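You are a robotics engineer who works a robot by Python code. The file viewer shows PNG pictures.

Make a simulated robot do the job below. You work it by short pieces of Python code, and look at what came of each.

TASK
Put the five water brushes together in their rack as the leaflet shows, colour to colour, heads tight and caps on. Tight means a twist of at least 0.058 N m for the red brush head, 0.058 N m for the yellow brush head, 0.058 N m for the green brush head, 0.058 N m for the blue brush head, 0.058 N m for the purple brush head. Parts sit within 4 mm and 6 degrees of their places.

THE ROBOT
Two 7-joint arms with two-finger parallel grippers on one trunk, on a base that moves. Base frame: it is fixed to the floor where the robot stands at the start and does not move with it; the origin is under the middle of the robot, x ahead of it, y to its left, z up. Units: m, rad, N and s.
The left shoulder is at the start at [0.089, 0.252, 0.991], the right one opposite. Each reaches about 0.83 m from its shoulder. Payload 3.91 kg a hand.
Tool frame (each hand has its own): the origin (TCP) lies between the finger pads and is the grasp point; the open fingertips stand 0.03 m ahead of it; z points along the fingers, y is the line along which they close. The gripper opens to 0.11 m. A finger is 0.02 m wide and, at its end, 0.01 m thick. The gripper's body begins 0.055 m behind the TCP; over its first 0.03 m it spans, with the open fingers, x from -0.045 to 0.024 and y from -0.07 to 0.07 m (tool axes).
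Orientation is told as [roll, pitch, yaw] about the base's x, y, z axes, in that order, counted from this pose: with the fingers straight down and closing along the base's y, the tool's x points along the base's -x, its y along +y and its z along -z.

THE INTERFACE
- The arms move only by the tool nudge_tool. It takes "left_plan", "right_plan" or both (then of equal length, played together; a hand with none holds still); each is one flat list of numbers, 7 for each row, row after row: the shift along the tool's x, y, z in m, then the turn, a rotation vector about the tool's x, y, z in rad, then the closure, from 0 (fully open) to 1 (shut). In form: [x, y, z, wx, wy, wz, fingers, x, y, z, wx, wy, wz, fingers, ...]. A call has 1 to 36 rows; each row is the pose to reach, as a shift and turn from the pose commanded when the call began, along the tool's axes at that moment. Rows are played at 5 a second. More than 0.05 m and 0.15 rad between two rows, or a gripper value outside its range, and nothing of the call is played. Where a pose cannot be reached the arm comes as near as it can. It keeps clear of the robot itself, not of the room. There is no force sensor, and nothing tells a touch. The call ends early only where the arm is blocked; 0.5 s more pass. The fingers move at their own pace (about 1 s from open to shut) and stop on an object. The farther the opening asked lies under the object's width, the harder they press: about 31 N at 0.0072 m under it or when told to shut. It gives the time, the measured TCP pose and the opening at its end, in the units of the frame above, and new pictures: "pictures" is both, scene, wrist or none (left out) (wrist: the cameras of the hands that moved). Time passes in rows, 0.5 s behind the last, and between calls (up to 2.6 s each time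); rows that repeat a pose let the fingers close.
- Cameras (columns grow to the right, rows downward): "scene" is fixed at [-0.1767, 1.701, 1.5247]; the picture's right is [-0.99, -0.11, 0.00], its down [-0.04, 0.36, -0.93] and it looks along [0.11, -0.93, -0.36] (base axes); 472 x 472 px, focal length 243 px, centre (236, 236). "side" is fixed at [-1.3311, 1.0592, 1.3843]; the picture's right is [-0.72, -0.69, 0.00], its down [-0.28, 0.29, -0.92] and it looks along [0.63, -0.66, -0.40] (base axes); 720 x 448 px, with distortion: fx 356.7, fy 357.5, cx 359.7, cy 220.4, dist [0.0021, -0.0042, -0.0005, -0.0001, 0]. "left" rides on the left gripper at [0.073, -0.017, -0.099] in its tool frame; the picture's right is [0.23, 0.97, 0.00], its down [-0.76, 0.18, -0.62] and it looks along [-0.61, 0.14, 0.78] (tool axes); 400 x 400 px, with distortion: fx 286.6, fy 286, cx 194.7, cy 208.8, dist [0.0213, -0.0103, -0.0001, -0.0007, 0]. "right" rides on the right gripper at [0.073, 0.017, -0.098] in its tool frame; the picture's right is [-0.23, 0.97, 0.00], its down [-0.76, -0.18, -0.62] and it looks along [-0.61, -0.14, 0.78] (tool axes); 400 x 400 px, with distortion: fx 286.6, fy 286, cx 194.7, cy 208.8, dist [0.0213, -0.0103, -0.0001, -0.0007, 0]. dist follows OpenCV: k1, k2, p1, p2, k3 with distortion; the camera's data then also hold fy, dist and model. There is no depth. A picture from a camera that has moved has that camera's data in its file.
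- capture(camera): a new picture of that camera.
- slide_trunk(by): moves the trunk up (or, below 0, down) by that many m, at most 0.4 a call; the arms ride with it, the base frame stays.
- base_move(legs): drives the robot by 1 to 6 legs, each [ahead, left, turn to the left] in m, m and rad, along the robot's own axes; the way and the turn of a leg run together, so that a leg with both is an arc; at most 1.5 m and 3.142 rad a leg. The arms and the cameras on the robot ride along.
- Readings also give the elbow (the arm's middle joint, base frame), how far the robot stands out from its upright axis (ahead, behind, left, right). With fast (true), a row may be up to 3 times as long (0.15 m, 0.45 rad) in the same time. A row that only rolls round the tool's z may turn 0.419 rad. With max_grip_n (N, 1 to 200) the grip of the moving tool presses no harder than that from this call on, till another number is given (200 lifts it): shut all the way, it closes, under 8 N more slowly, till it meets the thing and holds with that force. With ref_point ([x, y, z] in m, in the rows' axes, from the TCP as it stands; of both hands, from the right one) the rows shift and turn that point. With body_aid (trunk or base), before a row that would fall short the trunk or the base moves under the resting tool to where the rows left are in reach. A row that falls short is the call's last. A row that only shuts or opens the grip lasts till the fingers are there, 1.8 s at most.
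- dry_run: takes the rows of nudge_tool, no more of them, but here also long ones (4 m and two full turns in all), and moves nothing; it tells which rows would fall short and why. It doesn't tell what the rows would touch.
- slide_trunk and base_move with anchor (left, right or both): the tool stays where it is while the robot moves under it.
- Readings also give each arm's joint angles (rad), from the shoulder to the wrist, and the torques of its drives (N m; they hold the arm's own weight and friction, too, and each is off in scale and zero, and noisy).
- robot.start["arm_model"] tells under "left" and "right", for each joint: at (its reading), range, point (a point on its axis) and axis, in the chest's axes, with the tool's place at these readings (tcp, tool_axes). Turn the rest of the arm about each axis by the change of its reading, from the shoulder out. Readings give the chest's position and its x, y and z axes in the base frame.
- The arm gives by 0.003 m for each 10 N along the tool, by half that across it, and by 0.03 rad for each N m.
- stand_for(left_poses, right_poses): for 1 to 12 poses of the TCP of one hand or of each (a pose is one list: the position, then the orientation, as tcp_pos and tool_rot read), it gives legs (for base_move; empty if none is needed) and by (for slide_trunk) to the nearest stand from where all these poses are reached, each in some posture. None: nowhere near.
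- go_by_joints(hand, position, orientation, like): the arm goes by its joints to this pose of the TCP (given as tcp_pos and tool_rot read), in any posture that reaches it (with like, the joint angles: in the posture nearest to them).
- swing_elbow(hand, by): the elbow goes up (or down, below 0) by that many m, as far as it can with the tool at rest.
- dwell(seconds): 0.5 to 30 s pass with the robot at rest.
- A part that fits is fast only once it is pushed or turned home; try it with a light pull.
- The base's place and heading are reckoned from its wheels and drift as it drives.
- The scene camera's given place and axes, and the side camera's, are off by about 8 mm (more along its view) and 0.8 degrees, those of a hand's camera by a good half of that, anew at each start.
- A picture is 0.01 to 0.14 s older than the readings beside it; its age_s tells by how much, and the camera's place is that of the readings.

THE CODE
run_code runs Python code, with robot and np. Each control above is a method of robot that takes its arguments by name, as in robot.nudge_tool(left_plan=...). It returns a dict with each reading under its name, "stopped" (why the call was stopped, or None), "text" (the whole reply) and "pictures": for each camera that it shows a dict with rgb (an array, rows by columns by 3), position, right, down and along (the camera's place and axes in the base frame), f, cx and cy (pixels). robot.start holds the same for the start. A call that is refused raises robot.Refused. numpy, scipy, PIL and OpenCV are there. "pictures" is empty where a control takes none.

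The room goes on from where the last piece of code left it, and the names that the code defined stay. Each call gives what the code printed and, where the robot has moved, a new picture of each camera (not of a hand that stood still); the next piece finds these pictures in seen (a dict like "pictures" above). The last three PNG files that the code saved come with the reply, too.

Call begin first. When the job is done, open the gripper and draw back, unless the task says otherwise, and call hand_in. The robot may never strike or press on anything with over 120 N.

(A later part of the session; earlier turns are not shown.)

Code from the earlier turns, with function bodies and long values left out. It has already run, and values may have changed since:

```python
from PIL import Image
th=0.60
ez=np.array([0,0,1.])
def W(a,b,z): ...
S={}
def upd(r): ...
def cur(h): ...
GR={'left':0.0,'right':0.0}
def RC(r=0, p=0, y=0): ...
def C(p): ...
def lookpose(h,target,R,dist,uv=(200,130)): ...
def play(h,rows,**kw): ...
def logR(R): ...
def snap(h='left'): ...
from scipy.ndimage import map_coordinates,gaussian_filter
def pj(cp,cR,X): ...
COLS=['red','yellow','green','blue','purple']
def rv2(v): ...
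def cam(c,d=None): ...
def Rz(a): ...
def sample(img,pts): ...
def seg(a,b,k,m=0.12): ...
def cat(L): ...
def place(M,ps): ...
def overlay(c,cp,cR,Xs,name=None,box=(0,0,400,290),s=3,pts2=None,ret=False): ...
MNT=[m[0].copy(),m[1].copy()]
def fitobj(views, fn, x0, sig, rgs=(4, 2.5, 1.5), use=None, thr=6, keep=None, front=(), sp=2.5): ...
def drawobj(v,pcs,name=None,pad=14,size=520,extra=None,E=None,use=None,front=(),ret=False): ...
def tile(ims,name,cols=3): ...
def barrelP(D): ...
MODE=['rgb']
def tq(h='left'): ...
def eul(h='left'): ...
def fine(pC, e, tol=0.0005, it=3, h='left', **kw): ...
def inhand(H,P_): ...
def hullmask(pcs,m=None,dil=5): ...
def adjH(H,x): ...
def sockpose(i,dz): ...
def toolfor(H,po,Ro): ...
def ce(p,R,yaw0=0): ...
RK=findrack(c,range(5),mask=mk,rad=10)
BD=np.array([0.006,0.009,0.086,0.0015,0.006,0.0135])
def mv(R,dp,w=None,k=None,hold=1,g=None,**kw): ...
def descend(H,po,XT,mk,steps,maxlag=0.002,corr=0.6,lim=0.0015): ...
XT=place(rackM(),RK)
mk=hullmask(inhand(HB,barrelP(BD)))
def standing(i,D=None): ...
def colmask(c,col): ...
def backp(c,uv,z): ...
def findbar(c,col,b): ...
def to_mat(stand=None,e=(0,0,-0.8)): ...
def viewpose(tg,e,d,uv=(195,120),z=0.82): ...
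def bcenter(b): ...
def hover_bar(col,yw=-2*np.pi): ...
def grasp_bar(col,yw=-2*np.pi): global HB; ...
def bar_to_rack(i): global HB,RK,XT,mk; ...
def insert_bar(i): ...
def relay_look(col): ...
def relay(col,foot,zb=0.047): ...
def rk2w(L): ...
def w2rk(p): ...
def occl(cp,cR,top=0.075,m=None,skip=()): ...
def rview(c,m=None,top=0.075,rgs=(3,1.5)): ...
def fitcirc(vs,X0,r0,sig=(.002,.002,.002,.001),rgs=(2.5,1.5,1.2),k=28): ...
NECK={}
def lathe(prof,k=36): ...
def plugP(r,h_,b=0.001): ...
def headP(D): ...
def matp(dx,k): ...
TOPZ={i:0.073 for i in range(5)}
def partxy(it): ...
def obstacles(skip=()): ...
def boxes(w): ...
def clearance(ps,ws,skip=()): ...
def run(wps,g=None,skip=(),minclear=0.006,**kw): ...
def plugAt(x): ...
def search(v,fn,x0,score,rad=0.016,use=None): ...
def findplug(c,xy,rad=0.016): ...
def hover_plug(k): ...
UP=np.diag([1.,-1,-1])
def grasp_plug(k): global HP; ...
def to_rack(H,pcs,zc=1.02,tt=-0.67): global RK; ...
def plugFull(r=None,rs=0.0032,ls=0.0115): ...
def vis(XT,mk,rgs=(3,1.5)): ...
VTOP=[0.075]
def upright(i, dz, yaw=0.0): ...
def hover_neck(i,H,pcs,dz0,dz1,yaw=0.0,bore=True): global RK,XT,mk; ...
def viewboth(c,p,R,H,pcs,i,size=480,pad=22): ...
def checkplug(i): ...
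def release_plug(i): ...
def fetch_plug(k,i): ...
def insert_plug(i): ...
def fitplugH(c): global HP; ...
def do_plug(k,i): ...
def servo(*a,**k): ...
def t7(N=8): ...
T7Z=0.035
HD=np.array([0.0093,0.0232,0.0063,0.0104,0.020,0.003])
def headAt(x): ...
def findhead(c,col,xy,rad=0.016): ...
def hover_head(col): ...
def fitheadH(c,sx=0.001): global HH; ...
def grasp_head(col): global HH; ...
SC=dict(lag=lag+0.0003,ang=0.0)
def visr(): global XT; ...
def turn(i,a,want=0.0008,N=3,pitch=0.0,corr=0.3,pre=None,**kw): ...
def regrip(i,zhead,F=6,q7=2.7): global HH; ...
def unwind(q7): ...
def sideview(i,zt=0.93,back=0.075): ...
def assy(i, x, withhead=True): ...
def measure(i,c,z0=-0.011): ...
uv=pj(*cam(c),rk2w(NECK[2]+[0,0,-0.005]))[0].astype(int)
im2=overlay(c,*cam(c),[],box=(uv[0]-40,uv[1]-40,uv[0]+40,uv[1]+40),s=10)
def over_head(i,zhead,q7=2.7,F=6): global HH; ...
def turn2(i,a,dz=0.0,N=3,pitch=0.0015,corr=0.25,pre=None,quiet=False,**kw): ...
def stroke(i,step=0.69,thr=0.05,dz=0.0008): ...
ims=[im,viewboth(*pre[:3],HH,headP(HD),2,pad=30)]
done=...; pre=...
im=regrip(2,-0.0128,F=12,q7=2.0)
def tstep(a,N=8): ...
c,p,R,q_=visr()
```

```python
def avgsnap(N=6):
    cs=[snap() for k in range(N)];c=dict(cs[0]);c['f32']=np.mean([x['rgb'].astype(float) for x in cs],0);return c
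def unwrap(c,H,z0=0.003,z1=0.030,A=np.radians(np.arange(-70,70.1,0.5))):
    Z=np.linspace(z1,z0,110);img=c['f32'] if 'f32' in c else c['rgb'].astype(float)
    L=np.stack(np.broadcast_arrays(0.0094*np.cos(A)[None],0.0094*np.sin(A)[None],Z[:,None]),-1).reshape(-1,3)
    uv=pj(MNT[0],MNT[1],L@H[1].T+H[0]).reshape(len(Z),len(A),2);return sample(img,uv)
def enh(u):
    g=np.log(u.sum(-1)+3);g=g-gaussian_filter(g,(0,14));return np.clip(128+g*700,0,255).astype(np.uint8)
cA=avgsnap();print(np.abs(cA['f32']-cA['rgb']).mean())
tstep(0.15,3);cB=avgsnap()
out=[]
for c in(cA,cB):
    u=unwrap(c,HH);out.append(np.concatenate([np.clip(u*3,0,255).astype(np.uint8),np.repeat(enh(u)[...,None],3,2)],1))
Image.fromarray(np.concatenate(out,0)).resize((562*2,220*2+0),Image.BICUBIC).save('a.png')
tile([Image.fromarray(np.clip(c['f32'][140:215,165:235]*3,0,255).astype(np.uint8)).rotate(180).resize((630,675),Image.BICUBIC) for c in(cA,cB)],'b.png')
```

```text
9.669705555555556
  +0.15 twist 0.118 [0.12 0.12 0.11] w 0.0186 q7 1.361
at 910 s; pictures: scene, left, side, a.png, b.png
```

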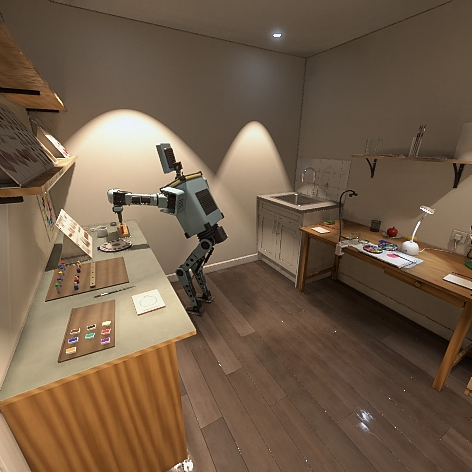

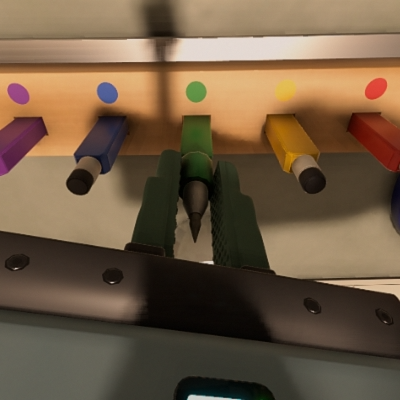

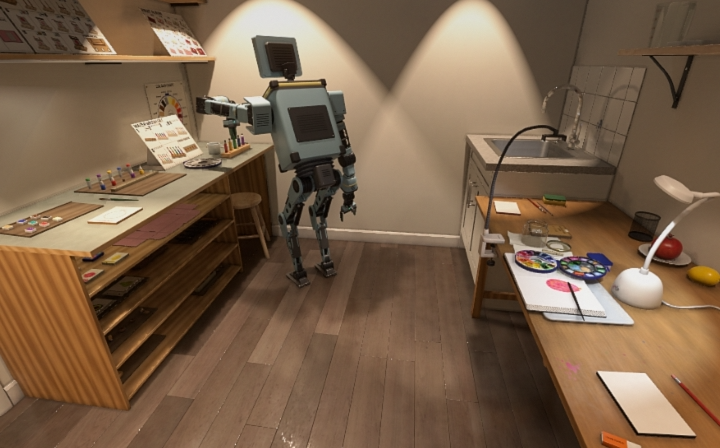

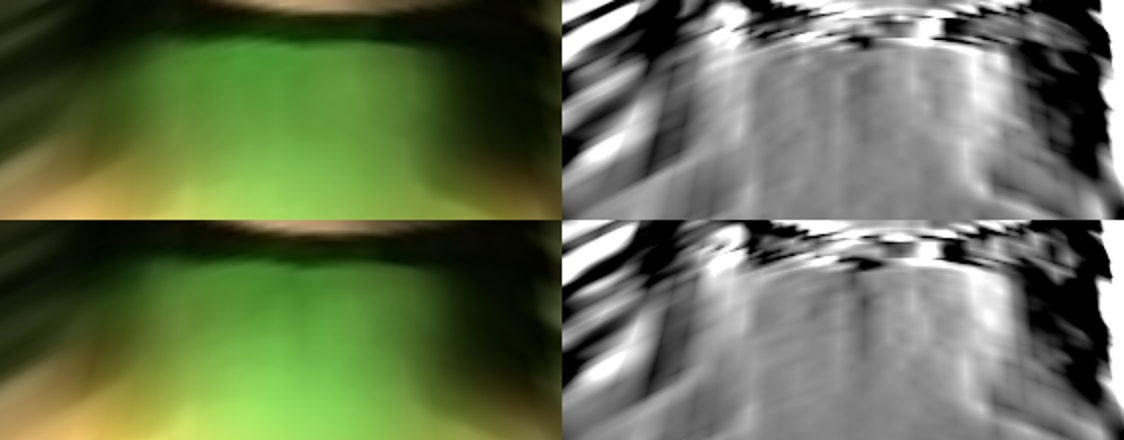

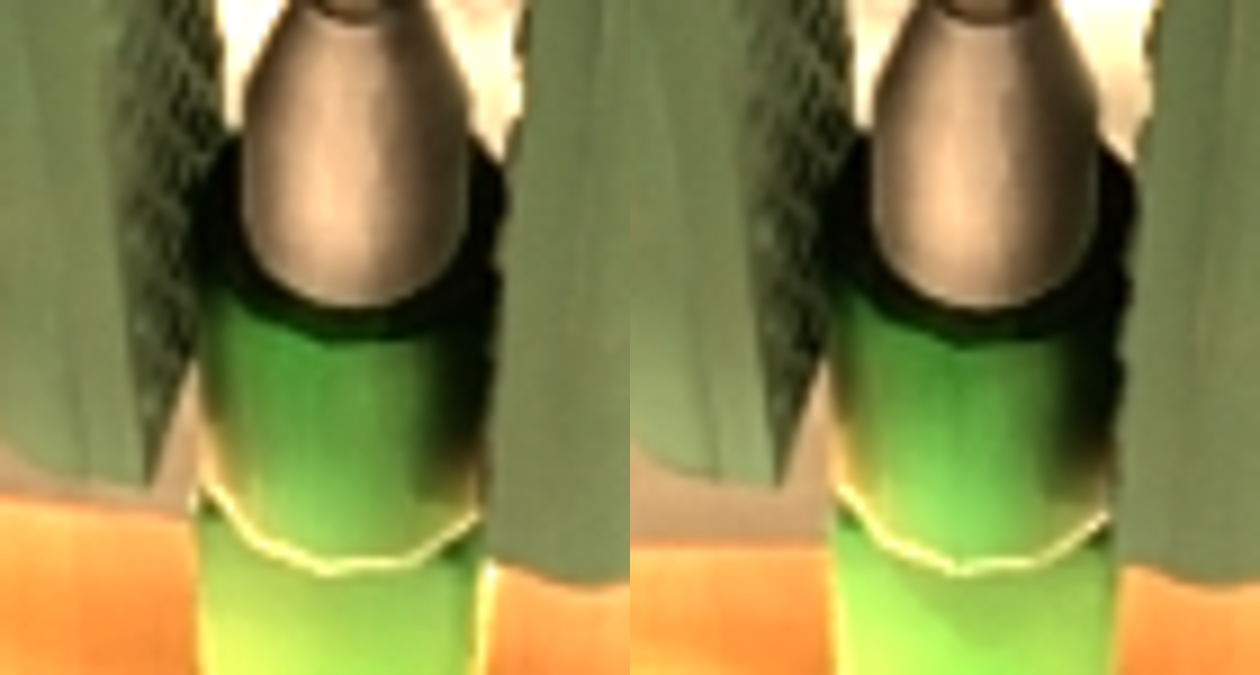

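```python
v=T7Z-t7(14);print(np.round(v,2),v[:4].mean(),v[4:].mean())
def baryaw(i,c,mask,top=0.13):
    v=rview(c,mask,top);MODE[0]='rgb'
    # the barrel's front face: its two long edges and the line where it enters the socket
    x,inf=fitobj([v],lambda x:assy(i,x)[:1],[0,0,0,0,-0.05,-0.013],[.0008,.0008,.01,.01,.1,0],rgs=(2.5,1.3),sp=1.2,keep=lambda X,x:(X[:,2]>RK[2]+0.002)&(X[:,2]<RK[2]+0.05))
    return x,v
c=snap();m=hullmask(inhand(HH,headP(HD)));v=rview(c,m,0.085)
uv=pj(v[1],v[2],rk2w([0,0,0]))[0].astype(int)
L=[place(cat([seg(a,b,10,0) for a,b in zip([(-.007,-.01,0),(.007,-.01,0),(.007,.01,0),(-.007,.01,0)],[(.007,-.01,0),(.007,.01,0),(-.007,.01,0),(-.007,-.01,0)])]),RK)[0]]
overlay(c,v[1],v[2],L,'a.png',box=(uv[0]-35,uv[1]-45,uv[0]+35,uv[1]+65),s=9);print(c['vq'],c['vd']*1000)
```

```text
[0.05 0.05 0.06 0.08 0.06 0.02 0.02 0.06 0.11 0.01 0.06 0.08 0.04 0.05] 0.05750000000000001 0.051000000000000004
(112, 0.12) [ 0.5362 -0.7759  0.7307 -0.1226 -0.1237  0.106 ]
at 918 s; pictures: scene, side, a.png
```

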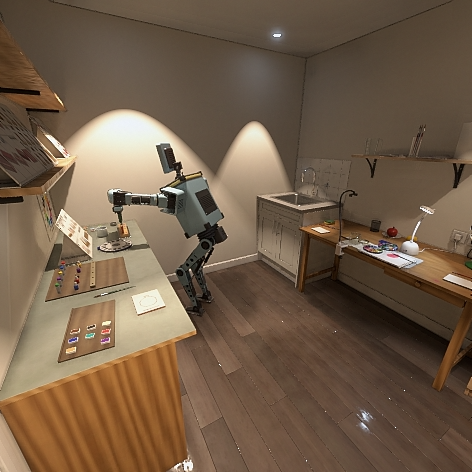

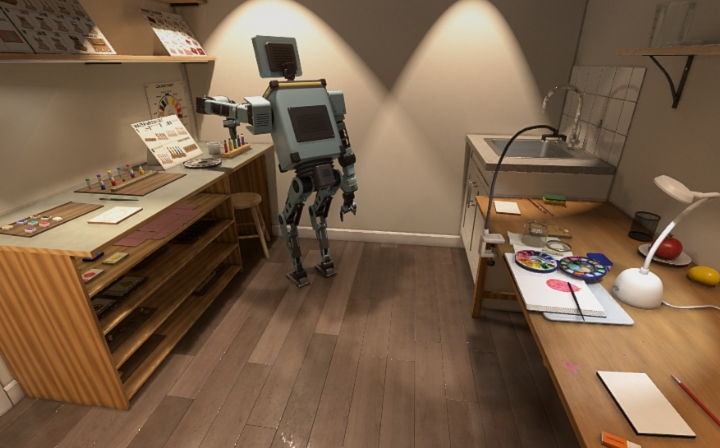

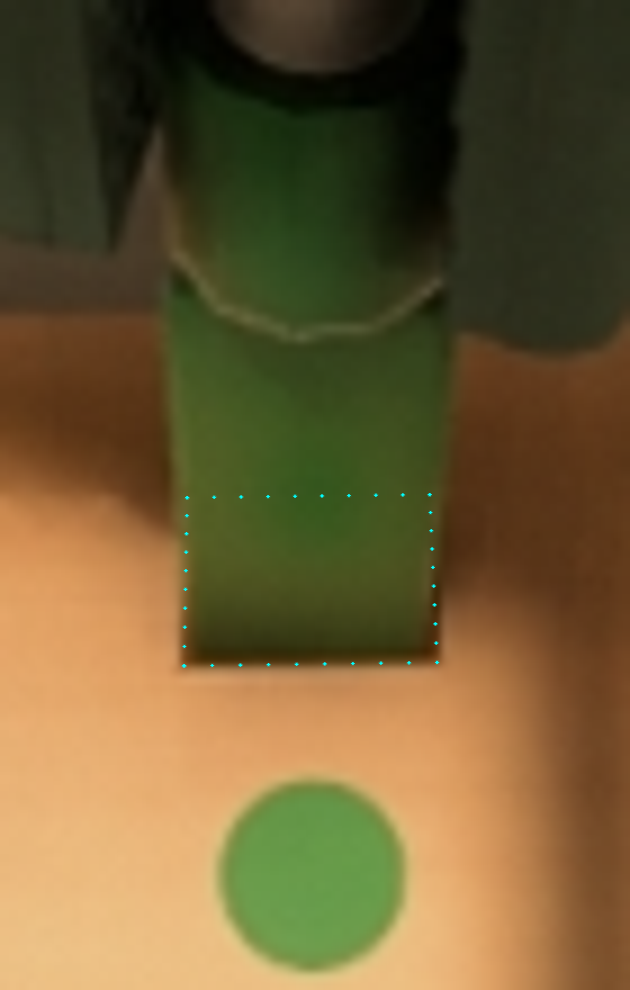

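```python
def crop(c,g=2.5): return Image.fromarray(np.clip(c.get('f32',c['rgb'])[140:200,168:228].astype(float)*g,0,255).astype(np.uint8)).rotate(180).resize((360,360),Image.BICUBIC)
ims=[crop(avgsnap(3))]
for k in range(4):
    tstep(0.1,4);ims.append(crop(avgsnap(3)))
tile(ims,'a.png',5)
```

```text
+0.10 twist 0.092 [0.12 0.12 0.08 0.06] w 0.0187 q7 1.262
  +0.10 twist 0.083 [0.12 0.11 0.08 0.02] w 0.0188 q7 1.164
  +0.10 twist 0.065 [ 0.14 -0.    0.05  0.08] w 0.0188 q7 1.066
  +0.10 twist 0.060 [0.08 0.06 0.08 0.02] w 0.019 q7 0.963
at 926 s; pictures: scene, left, side, a.png
```

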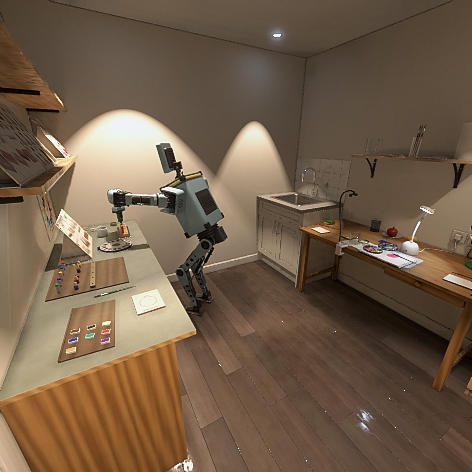

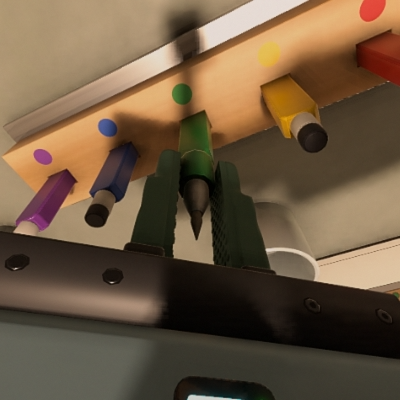

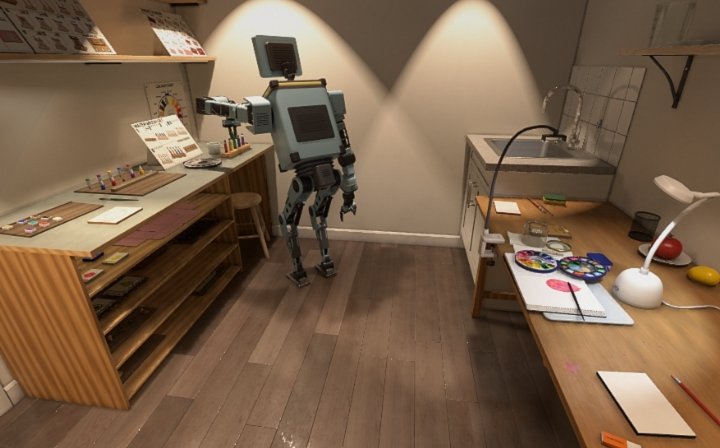

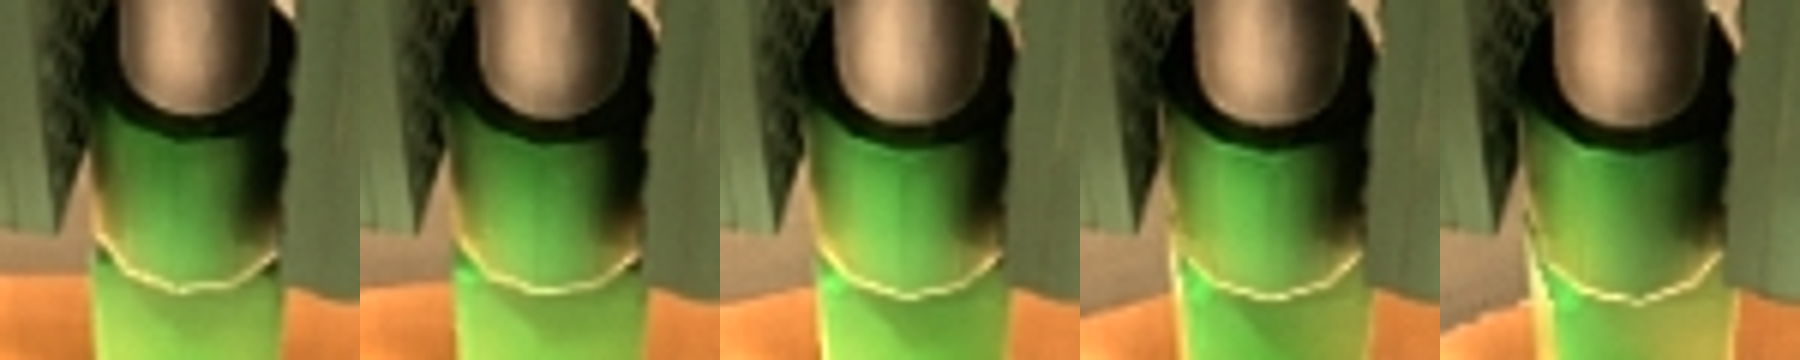

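```python
SC['lag']=0.0;im=regrip(2,-0.0132,F=18,q7=2.0)
ims=[crop(avgsnap(3))]
for k in range(5):
    tw=tstep(0.07,8);ims.append(crop(avgsnap(3)))
    if tw>0.11:break
tile(ims,'a.png',6)
```

```text
servo 2 [-0.2  -0.04 -0.18] [ 2.5  2.1 -3.7] (93, 0.09)
head in hand [-0.1   0.19  0.   -0.28] 57 0.32
regripped w 0.0187 [-0.0986  0.1883 34.2522]
  +0.07 twist 0.075 [0.1  0.06 0.14 0.05 0.08 0.08 0.06 0.06] w 0.0187 q7 1.939
  +0.07 twist 0.074 [0.08 0.1  0.02 0.11 0.11 0.06 0.05 0.06] w 0.0187 q7 1.869
  +0.07 twist 0.079 [ 0.11  0.12  0.06 -0.    0.1   0.12  0.08  0.06] w 0.0185 q7 1.799
  +0.07 twist 0.088 [0.12 0.08 0.11 0.06 0.11 0.12 0.05 0.08] w 0.0185 q7 1.735
  +0.07 twist 0.049 [ 0.12  0.06 -0.02  0.02  0.04  0.06  0.06  0.06] w 0.0188 q7 1.665
at 953 s; pictures: scene, left, side
```

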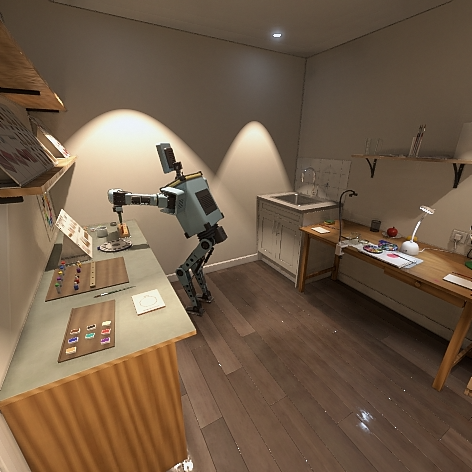

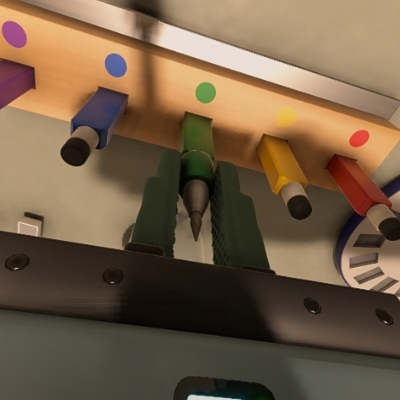

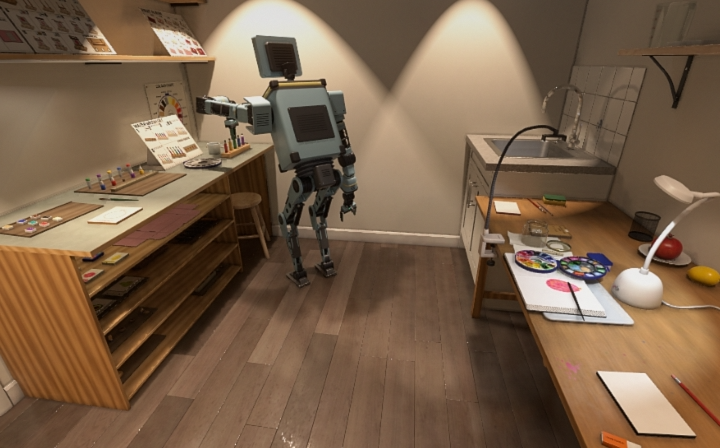

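```python
tile(ims,'b.png',3)
c=snap();v=rview(c,hullmask(inhand(HH,headP(HD))),0.085);print(c['vq'],c['vd']*1000)
```

```text
(111, 0.1) [ 0.1573 -0.4509  0.2883 -0.1467 -0.0931  0.7062]
at 953 s; pictures: b.png
```

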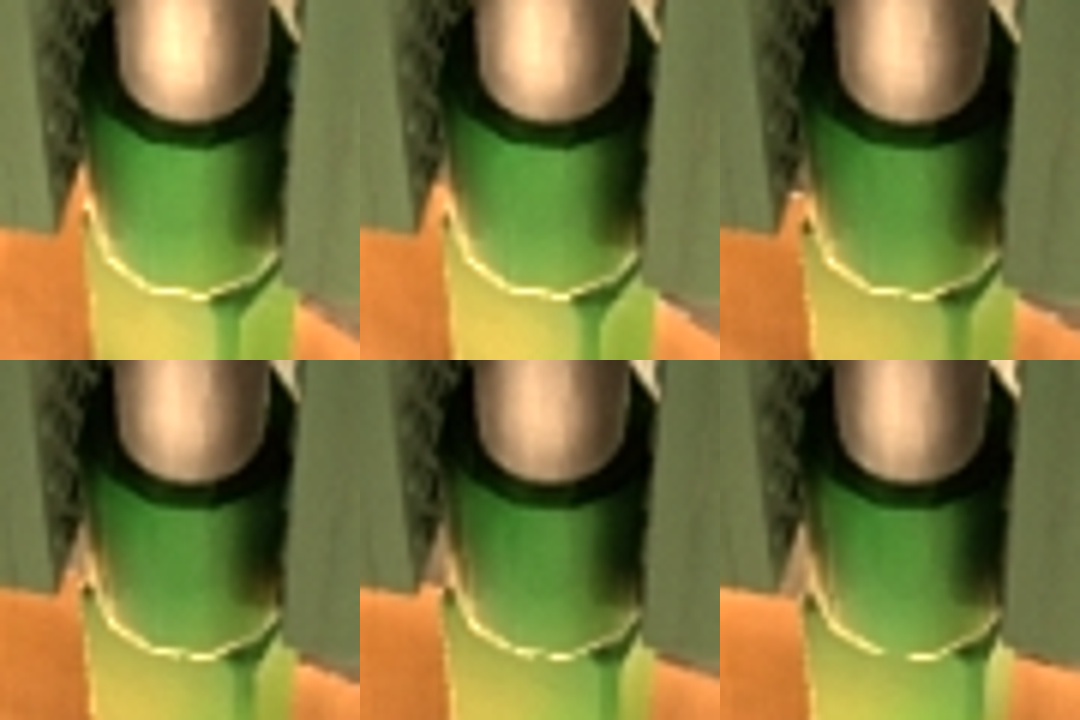

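```python
tstep(-0.07,3);tstep(-0.06,3)
c0,p,R,q_=visr();im0=viewboth(c0,p,R,HH,headP(HD),2,pad=50,size=600)
mv(R,ez*0.008,k=4);c1,p1,R1,q_=visr();print('lifted',(p1-p)*1000,tq())
im1=viewboth(c1,p1,R1,HH,headP(HD),2,pad=50,size=600)
mv(R,-ez*0.008,k=4);c2,p2,R2,q_=visr();print('back',(p2-p)*1000,tq())
tile([im0,im1],'a.png')
```

```text
+-0.07 twist -0.022 [-0.06 -0.02  0.02] w 0.0188 q7 1.731
  +-0.06 twist -0.038 [-0.08 -0.02 -0.02] w 0.0188 q7 1.787
lifted [ 0.0334 -0.2565  8.4636] [18.04 -0.37  8.14 -0.2   0.08  0.07  0.04]
back [ 0.1819 -0.1289 -0.0383] [17.7  -0.48  7.64 -0.08 -0.01  0.05  0.04]
at 959 s; pictures: scene, left, side, a.png
```

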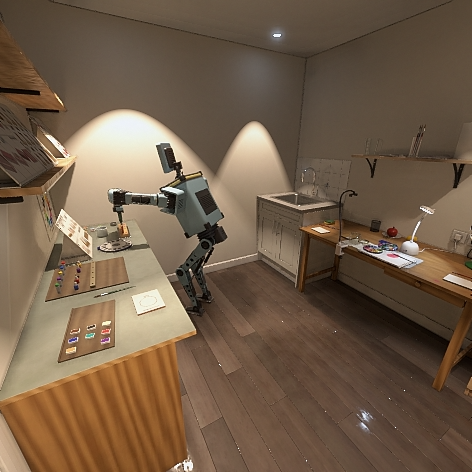

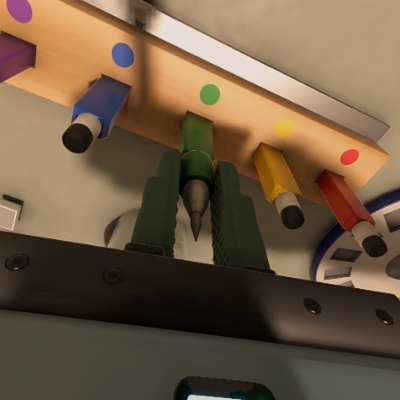

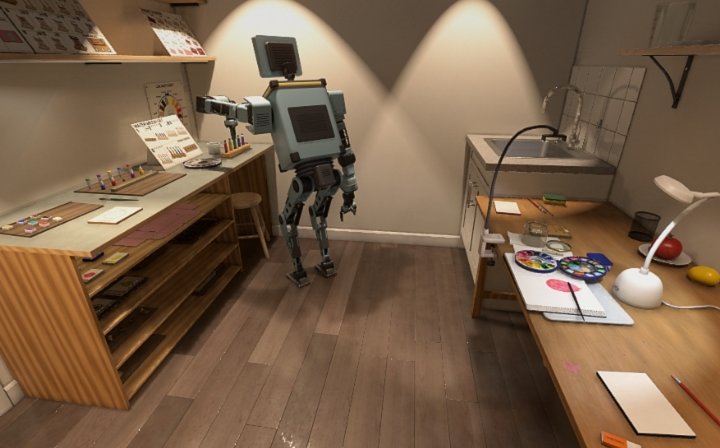

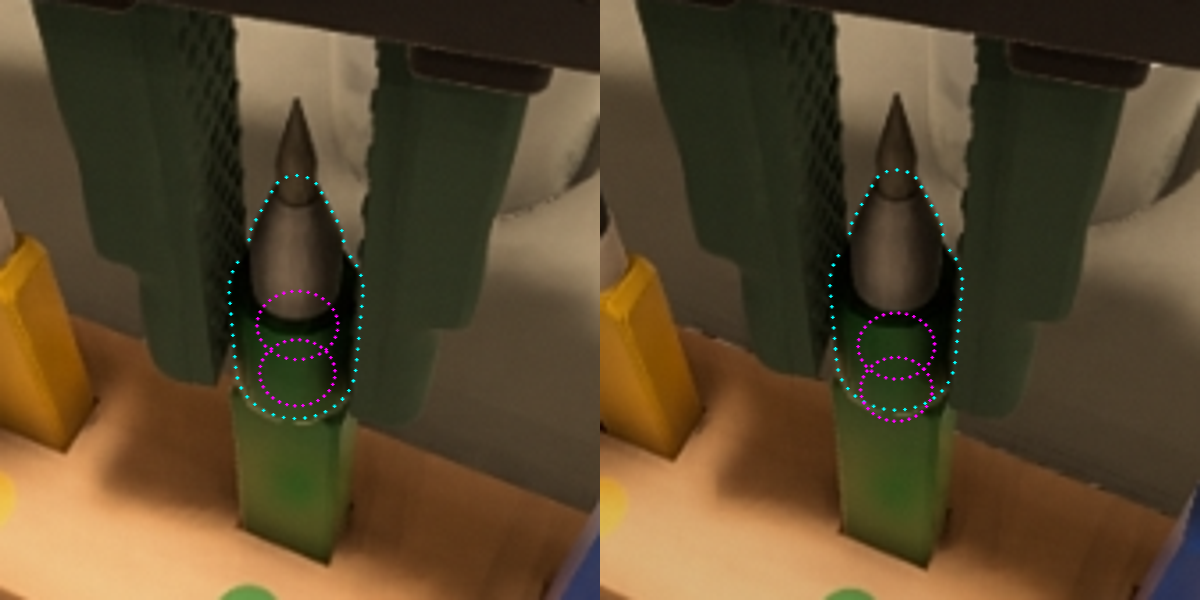

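```python
def crop2(c,g=2.5,box=(172,105,224,165)): 
    x0,y0,x1,y1=box;return Image.fromarray(np.clip(c.get('f32',c['rgb'])[y0:y1,x0:x1].astype(float)*g,0,255).astype(np.uint8)).rotate(180).resize(((x1-x0)*7,(y1-y0)*7),Image.BICUBIC)
seq=[avgsnap(3)]
for k in range(7):
    tstep(0.035,3);seq.append(avgsnap(3))
tile([crop2(c,2) for c in seq],'a.png',4)
```

```text
+0.04 twist 0.005 [ 0.01 -0.    0.02] w 0.0188 q7 1.756
  +0.04 twist 0.025 [ 0.02  0.06 -0.  ] w 0.0188 q7 1.721
  +0.04 twist 0.002 [ 0.06 -0.04 -0.02] w 0.0188 q7 1.684
  +0.04 twist 0.118 [0.11 0.15 0.11] w 0.0188 q7 1.651
  +0.04 twist 0.138 [0.18 0.12 0.12] w 0.0188 q7 1.616
  +0.04 twist 0.078 [0.12 0.06 0.06] w 0.0188 q7 1.585
  +0.04 twist 0.062 [0.08 0.06 0.05] w 0.0186 q7 1.545
at 970 s; pictures: scene, left, side, a.png
```

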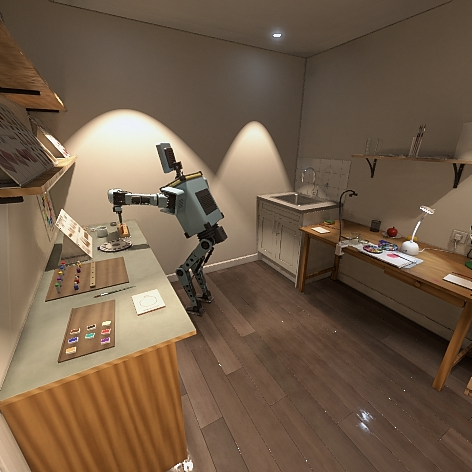

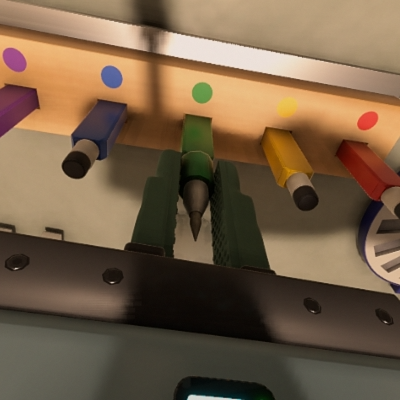

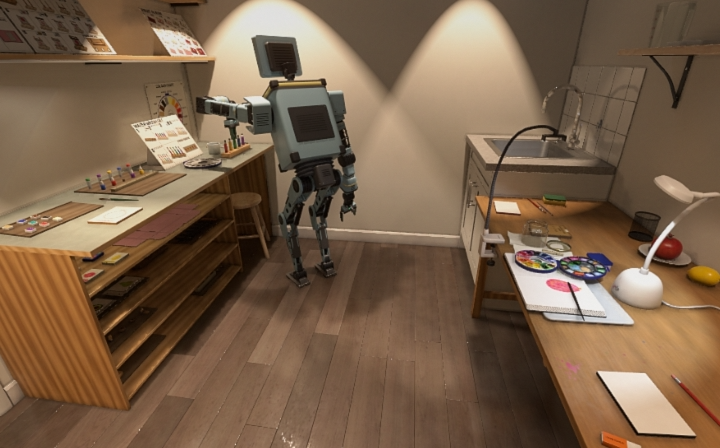

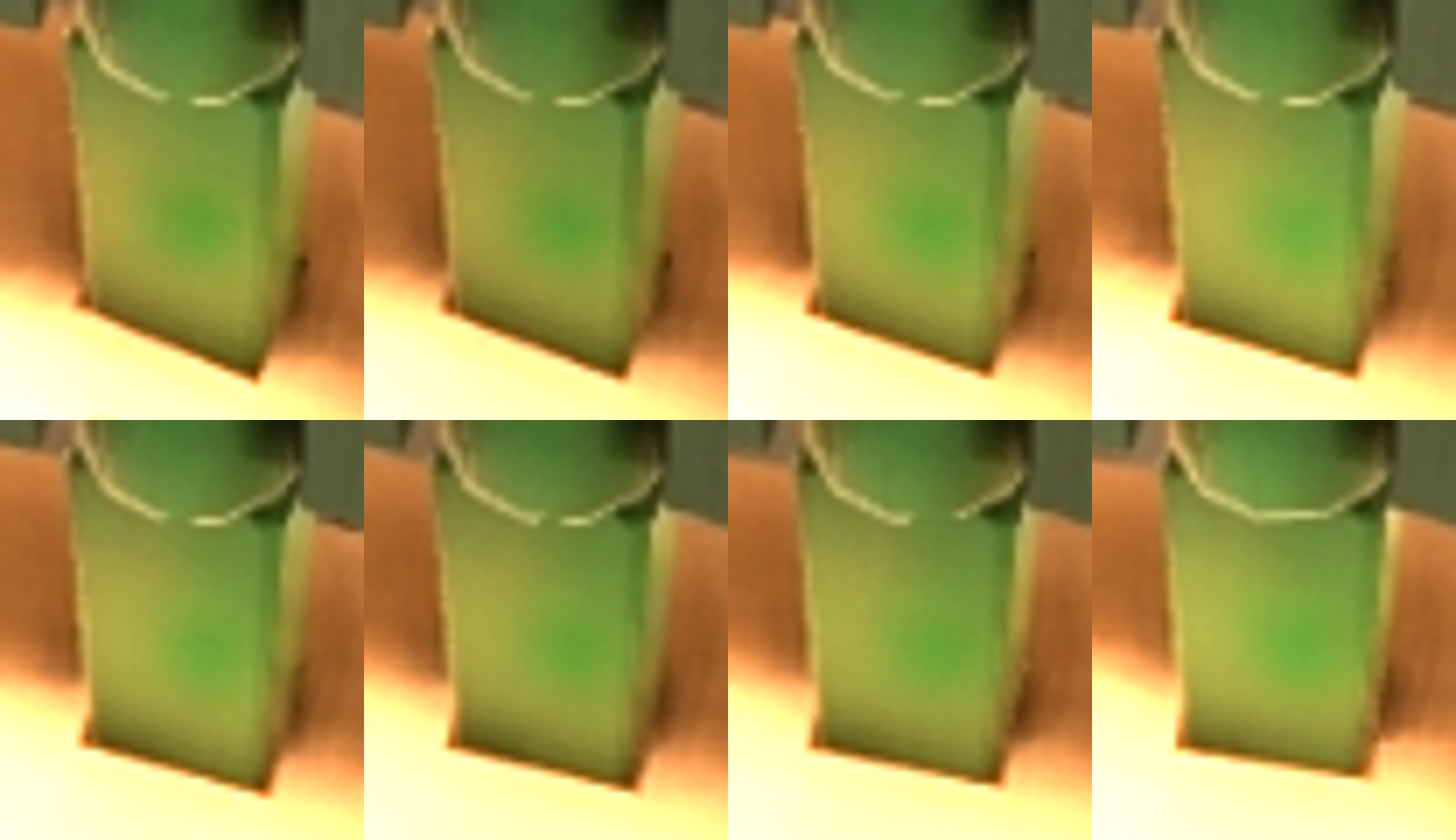

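```python
tile([crop2(c,3,(174,145,220,192)) for c in seq],'a.png',4)
```

```text
at 970 s; pictures: a.png
```

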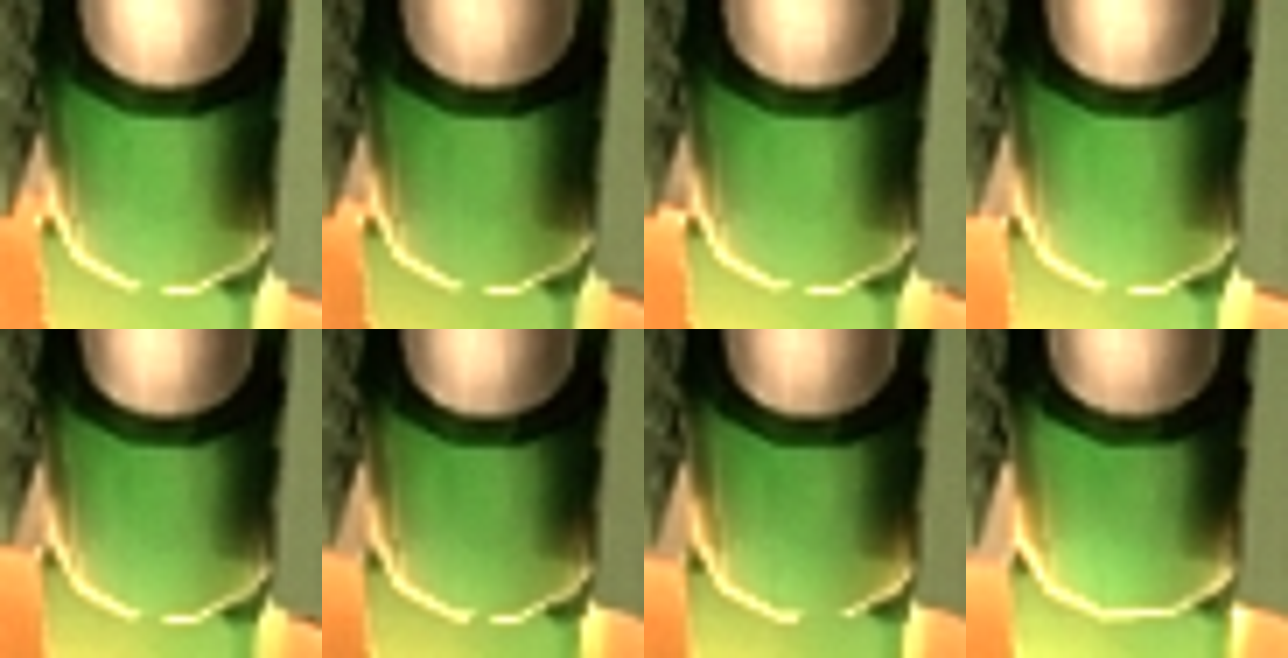

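```python
def settle(i,back=0.12):
    tstep(-back/2,1);tstep(-back/2,1)
    c,p,R,q_=visr();f=p+R@HH[0];er=rk2w([0,(2-i)*0.06,0])-f;er[2]=0
    mv(R,er*0.6+ez*0.0015);mv(R,-ez*0.0015)
    play('left',[[0,0,0,0,0,0,1-0.024/0.11]]*2,max_grip_n=10);play('left',[[0,0,0,0,0,0,1-0.034/0.11]]*2)
def diagview(i,yaw):
    tt=C(rk2w(NECK[i]));p0=C(cur('left')[0])
    run([((p0[0],p0[1],max(p0[2],1.03)),None,0.015)],skip=[('bar',i)])
    e=(0,-0.35,yaw);pv=C(lookpose('left',W(tt[0],tt[1],0.875),RC(*e),0.235,(195,110)))
    run([((pv[0],pv[1],1.03),(0,0,yaw)),(pv,e)],g=0.0);return snap()
def fityaw(i,cs,z0=-0.013):
    vs=[rview(c,None,0.09) for c in cs];MODE[0]='rgb'
    x,inf=fitobj(vs,lambda x:assy(i,x),[0,0,0,0,0,z0],[.0007,.0007,.015,.015,.1,.001],rgs=(3,2,1.3),sp=1.5,keep=lambda X,x:X[:,2]>RK[2]+0.003)
    print(COLS[i],'foot mm',np.round(x[:2]*1000,2),'lean deg',np.round(np.degrees(x[2:4]),2),'yaw deg %.1f'%np.degrees(x[4]),'head %.2f'%(x[5]*1000),inf['n'],inf['med'],'sd yaw %.1f'%np.degrees(inf['sd'][4]/1000))
    return x,[drawobj(v,assy(i,x),size=600,pad=10) for v in vs]
settle(2);unwind(1.6)
cs=[diagview(2,-1.05),diagview(2,1.05)]
x,ims=fityaw(2,cs);tile(ims,'a.png')
for j in(1,3):
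    vs=[rview(c,None,0.09) for c in cs]
    xx,inf=fitobj(vs,lambda x:assy(j,x)[:1],[0,0,0,0,0,0],[.0007,.0007,.015,.015,.1,0],rgs=(3,2,1.3),sp=1.5,keep=lambda X,x:(X[:,2]>RK[2]+0.003)&(X[:,2]<RK[2]+0.052));print('ref',j,np.round(xx[:2]*1000,2),np.round(np.degrees(xx[2:5]),1),inf['n'],inf['med'])
```

```text
+-0.06 twist -0.055 [-0.05] w 0.0186 q7 1.604
  +-0.06 twist -0.005 [-0.] w 0.0186 q7 1.665
green foot mm [-0.08  0.19] lean deg [-0.16  0.14] yaw deg 2.1 head -12.90 234 0.31 sd yaw 1.1
ref 1 [0.73 0.13] [-0.2  0.   6.5] 101 0.31
ref 3 [-0.45 -0.57] [ 0.3 -0.4  4.7] 103 0.38
at 986 s; pictures: scene, left, side, a.png
```

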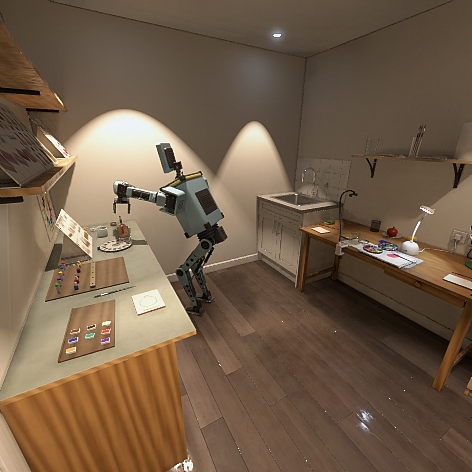

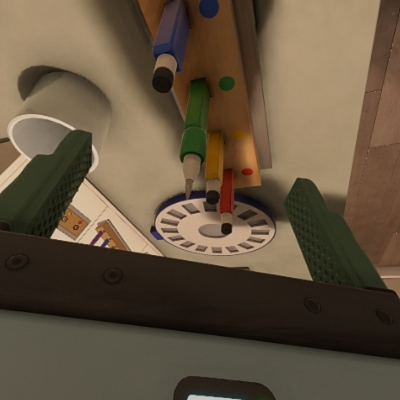

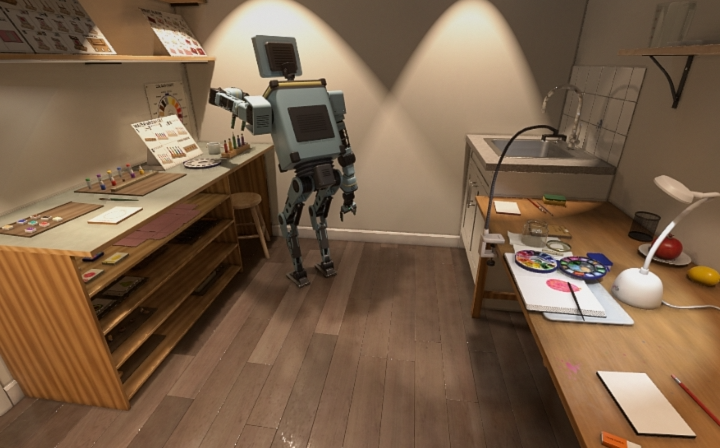

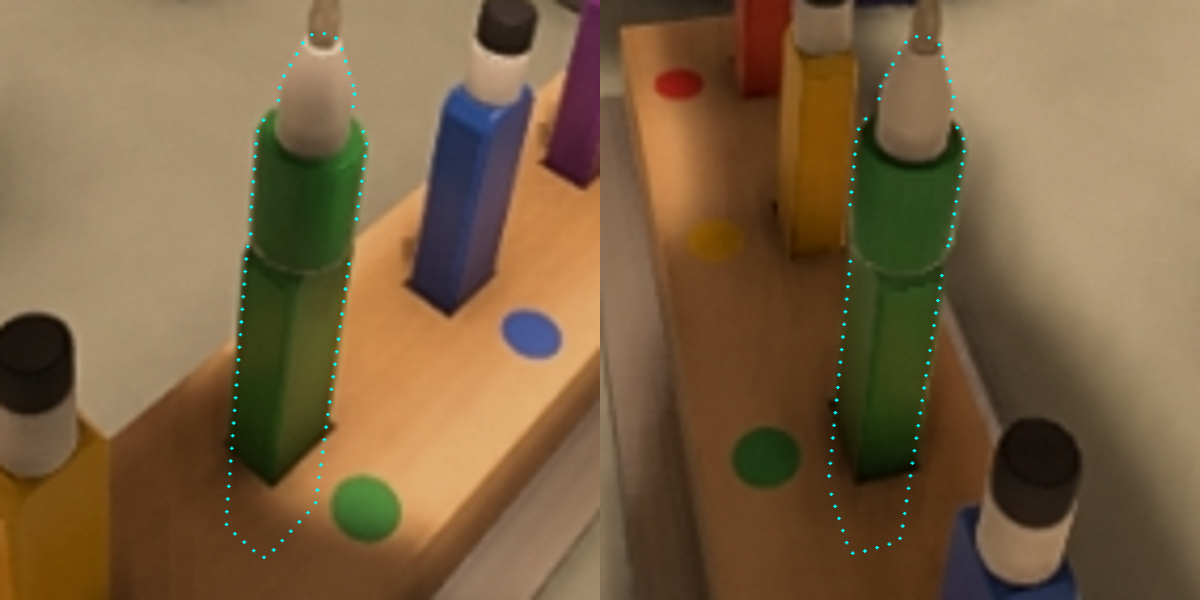

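```python
def fetch_head(col):
    i=COLS.index(col)
    to_mat(e=(0,0,0));ims=hover_head(col)[1:];ims+=grasp_head(col)[2:]
    c=to_rack(HH,headP(HD),zc=1.04)
    hover_neck(i,HH,headP(HD),0.06,0.0115,bore=False)
    c=snap();im=fitheadH(c,0.0005)
    c,p,R=servo(HH,*upright(i,0.0105),XT,mk,tol=0.0003,gain=0.4,it=10,quiet=True);ims.append(viewboth(c,p,R,HH,headP(HD),i))
    po=upright(i,0)[0]
    c,p,R,lag=descend(HH,po,XT,mk,[0.002,0.002,0.003,0.003,0.002,0.002,0.003,0.002,0.001,0.001,0.001],maxlag=0.0021,corr=0.3)
    z=(p+R@HH[0]-po)[2]
    if z<-0.007 and lag<0.0012: c,p,R,lag2=descend(HH,po,XT,mk,[0.001]*2,maxlag=0.0009,corr=0);lag+=lag2
    ims.append(viewboth(c,p,R,HH,headP(HD),i));tile([m.resize((400,400)) for m in ims],'a.png',4)
    SC['lag']=lag;SC['ang']=0.0;print('z',z*1000,'lag',lag*1000);return z
run([((C(cur('left')[0])[0],C(cur('left')[0])[1],1.03),None),(None,(0,0,1.05)),(None,(0,0,0))])
fetch_head('red')
```

```text
base [ 0.2926  0.0991 -0.808 ] 
head [1035.07   92.42  810.      9.31] [1034.96   92.5   810.      9.49] 0.6 57 0.13
head [1034.41   91.49  810.      9.73] [1033.96   92.23  810.      9.52] 0.62 93 0.22
head [1034.72   92.43  810.      9.44] [1034.75   91.94  810.      9.55] None 106 0.23
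before [ 0.6718  0.9301 33.1839]
w 0.019 z 32.23788021343077
head in hand [ 0.34 -0.12  0.   -0.28] 52 0.19
w 0.019 [ 0.544  -0.1186 32.7109]
base [ 0.1805 -0.4558 -0.808 ] 
dots ['red', 'yellow', 'green', 'blue', 'purple'] [ 0.7528 -0.6684  0.8397 -0.0006]
rack [ 0.753  -0.6683  0.8392 -0.0014] 120 0.08
dots ['red', 'green'] [ 0.7533 -0.6695  0.8392 -0.0047]
rack [ 0.7534 -0.6693  0.8396 -0.0033] 79 0.07
  servo 4 [-0.19  0.4  -0.05] [ 1.5 -3.4 -3.1] (75, 0.13)
head in hand [ 0.2   0.02  0.   -1.17] 63 0.38
  servo 5 [-0.25 -0.1  -0.98] [-0.9  1.2 -0.8] (75, 0.13)
  at [0.21 0.14 9.44] lag -0.0 [12.22 -1.87  7.48  0.33 -0.09  0.1 ] (75, 0.12)
  at [0.28 0.07 7.18] lag -0.3 [11.95 -1.5   7.46  0.44 -0.13  0.21] (75, 0.13)
  at [-0.74  0.75  3.84] lag -0.6 [12.41 -1.77  7.33  0.73 -0.06  0.16] (75, 0.13)
  at [-0.54  0.57  0.91] lag -0.6 [12.24 -1.52  7.66  0.69 -0.06  0.14] (75, 0.13)
  at [ 0.24  0.16 -0.94] lag -0.4 [12.38 -2.57  7.57  0.46 -0.09  0.05] (75, 0.15)
  at [-0.53  0.41 -3.72] lag -1.2 [12.31 -1.95  7.7  -0.06 -0.13  0.14] (75, 0.13)
  at [-0.31  0.25 -6.17] lag -0.6 [12.66 -1.95  7.64  0.33 -0.02  0.14] (74, 0.14)
  at [-0.55  0.32 -8.31] lag -0.8 [12.48 -1.14  7.73  0.67 -0.1   0.09] (73, 0.14)
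  at [-0.78 -0.36 -8.45] lag 0.1 [11.56 -2.44  7.22  0.49 -0.03  0.17] (74, 0.11)
  at [-0.27 -0.79 -8.41] lag 1.1 [11.   -2.29  6.83  0.43 -0.11  0.18] (74, 0.11)
  at [ 0.23 -1.13 -8.67] lag 1.9 [10.34 -2.33  5.78  0.12 -0.14  0.33] (74, 0.14)
z -8.668903490977375 lag 1.8668978109893515
at 1034 s; pictures: scene, right, left, side, a.png
```

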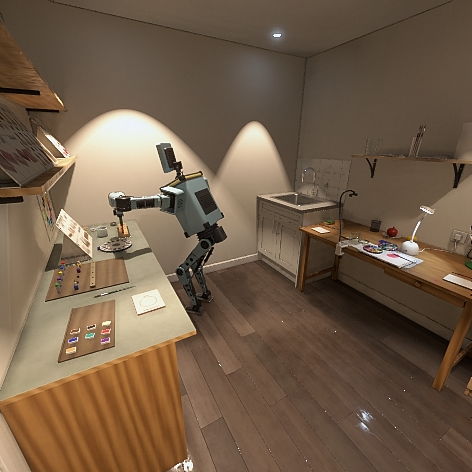

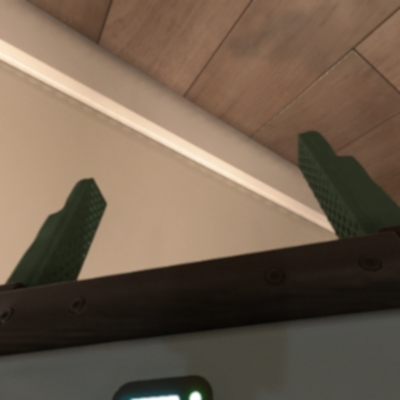

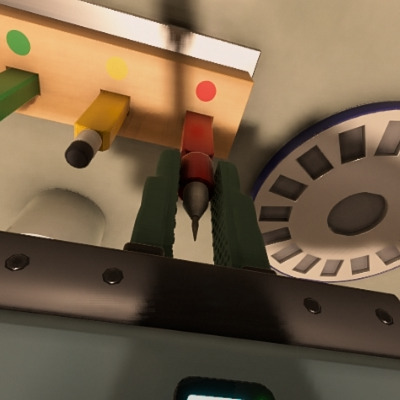

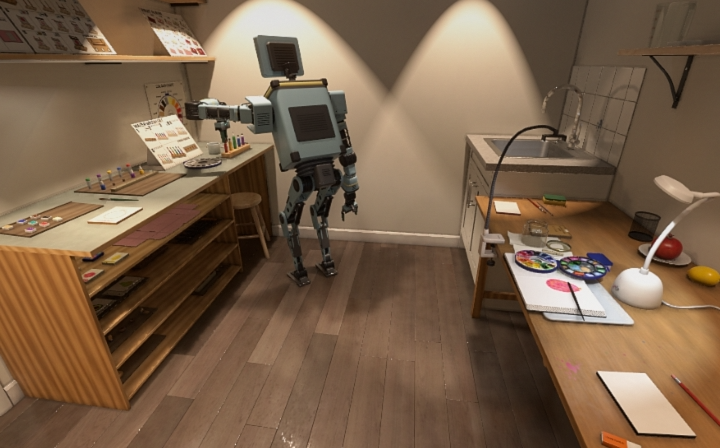

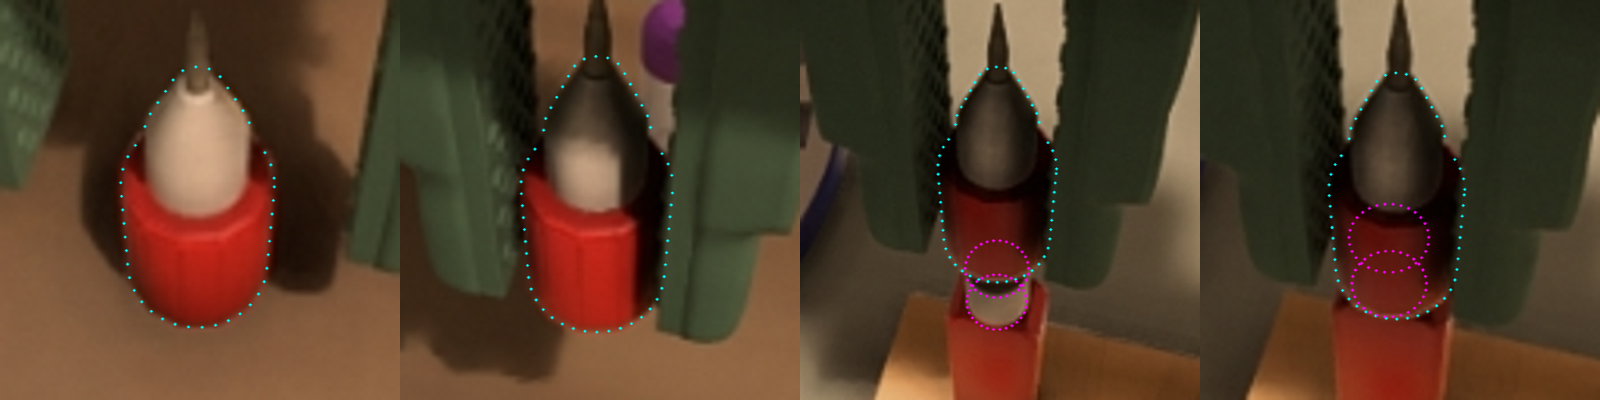

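```python
def stroke(i,step=0.69,thr=0.06,dz=0.0008,stop=99,N=2):
    pre=None;z=None;log=[]
    while S['left_joint angles'][6]-step>-2.9 and SC['ang']<stop:
        pre,tw,z=turn2(i,step,dz=dz,pre=pre,N=N,quiet=True);dz=0
        log.append('%.1f:%.1f/%.2f/%.1f'%(SC['ang'],z*1000,tw,S['left_grip_width']*1000))
        if tw>thr:
            tw=np.mean([tstep(0.04,1) for k in range(3)]);pre=None
            if tw>thr*0.8: print(' '.join(log));return True
    print(' '.join(log));return False
def rundown(i):
    TOPZ[i]=0.125
    c,p,R,q_=visr();mv(R,ez*max(SC['lag']-0.0004,0),max_grip_n=6)
    done=stroke(i,step=0.62,dz=0)
    while not done and SC['ang']<15:
        SC['lag']=0.0008;regrip(i,-0.0083-0.0015*SC['ang']/6.283);done=stroke(i,stop=15)
    return done
print(rundown(0));c,p,R,q_=visr();viewboth(c,p,R,HH,headP(HD),0,pad=30).save('a.png')
```

```text
0.6:-8.8/0.01/19.4 1.2:-8.9/0.03/19.4 1.9:-8.9/0.02/19.4 2.5:-9.7/0.01/19.4 3.1:-9.5/0.02/19.4 3.7:-9.9/0.05/19.4 4.3:-10.1/0.01/19.4
  servo 3 [ 0.09 -0.1  -0.58] [ 3.  -1.1 -3.8] (3, 0.07)
head in hand [ 0.43  0.03  0.   -1.53] 56 0.28
regripped w 0.0189 [ 0.4271  0.0296 34.1639]
5.0:-9.9/0.00/18.9 5.7:-10.4/0.05/18.9 6.4:-10.5/-0.00/18.9 7.1:-10.5/0.00/18.9 7.8:-11.0/0.02/18.9 8.5:-10.6/-0.01/18.9 9.2:-12.0/0.04/18.8 9.9:-12.4/0.03/18.8
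  servo 3 [ 0.28 -0.4   0.16] [ 0.  -3.4 -2.7] (5, 0.06)
head in hand [ 0.44  0.01  0.   -1.5 ] 55 0.25
regripped w 0.0192 [ 0.4449  0.0104 33.418 ]
10.5:-10.8/0.00/19.2 11.2:-11.4/0.02/19.2 11.9:-11.8/0.02/19.2 12.6:-11.4/0.01/19.2 13.3:-12.3/0.00/19.2 14.0:-12.4/0.00/19.2 14.7:-12.7/0.03/19.2 15.4:-12.2/0.02/19.3
False
at 1109 s; pictures: scene, left, side, a.png
```

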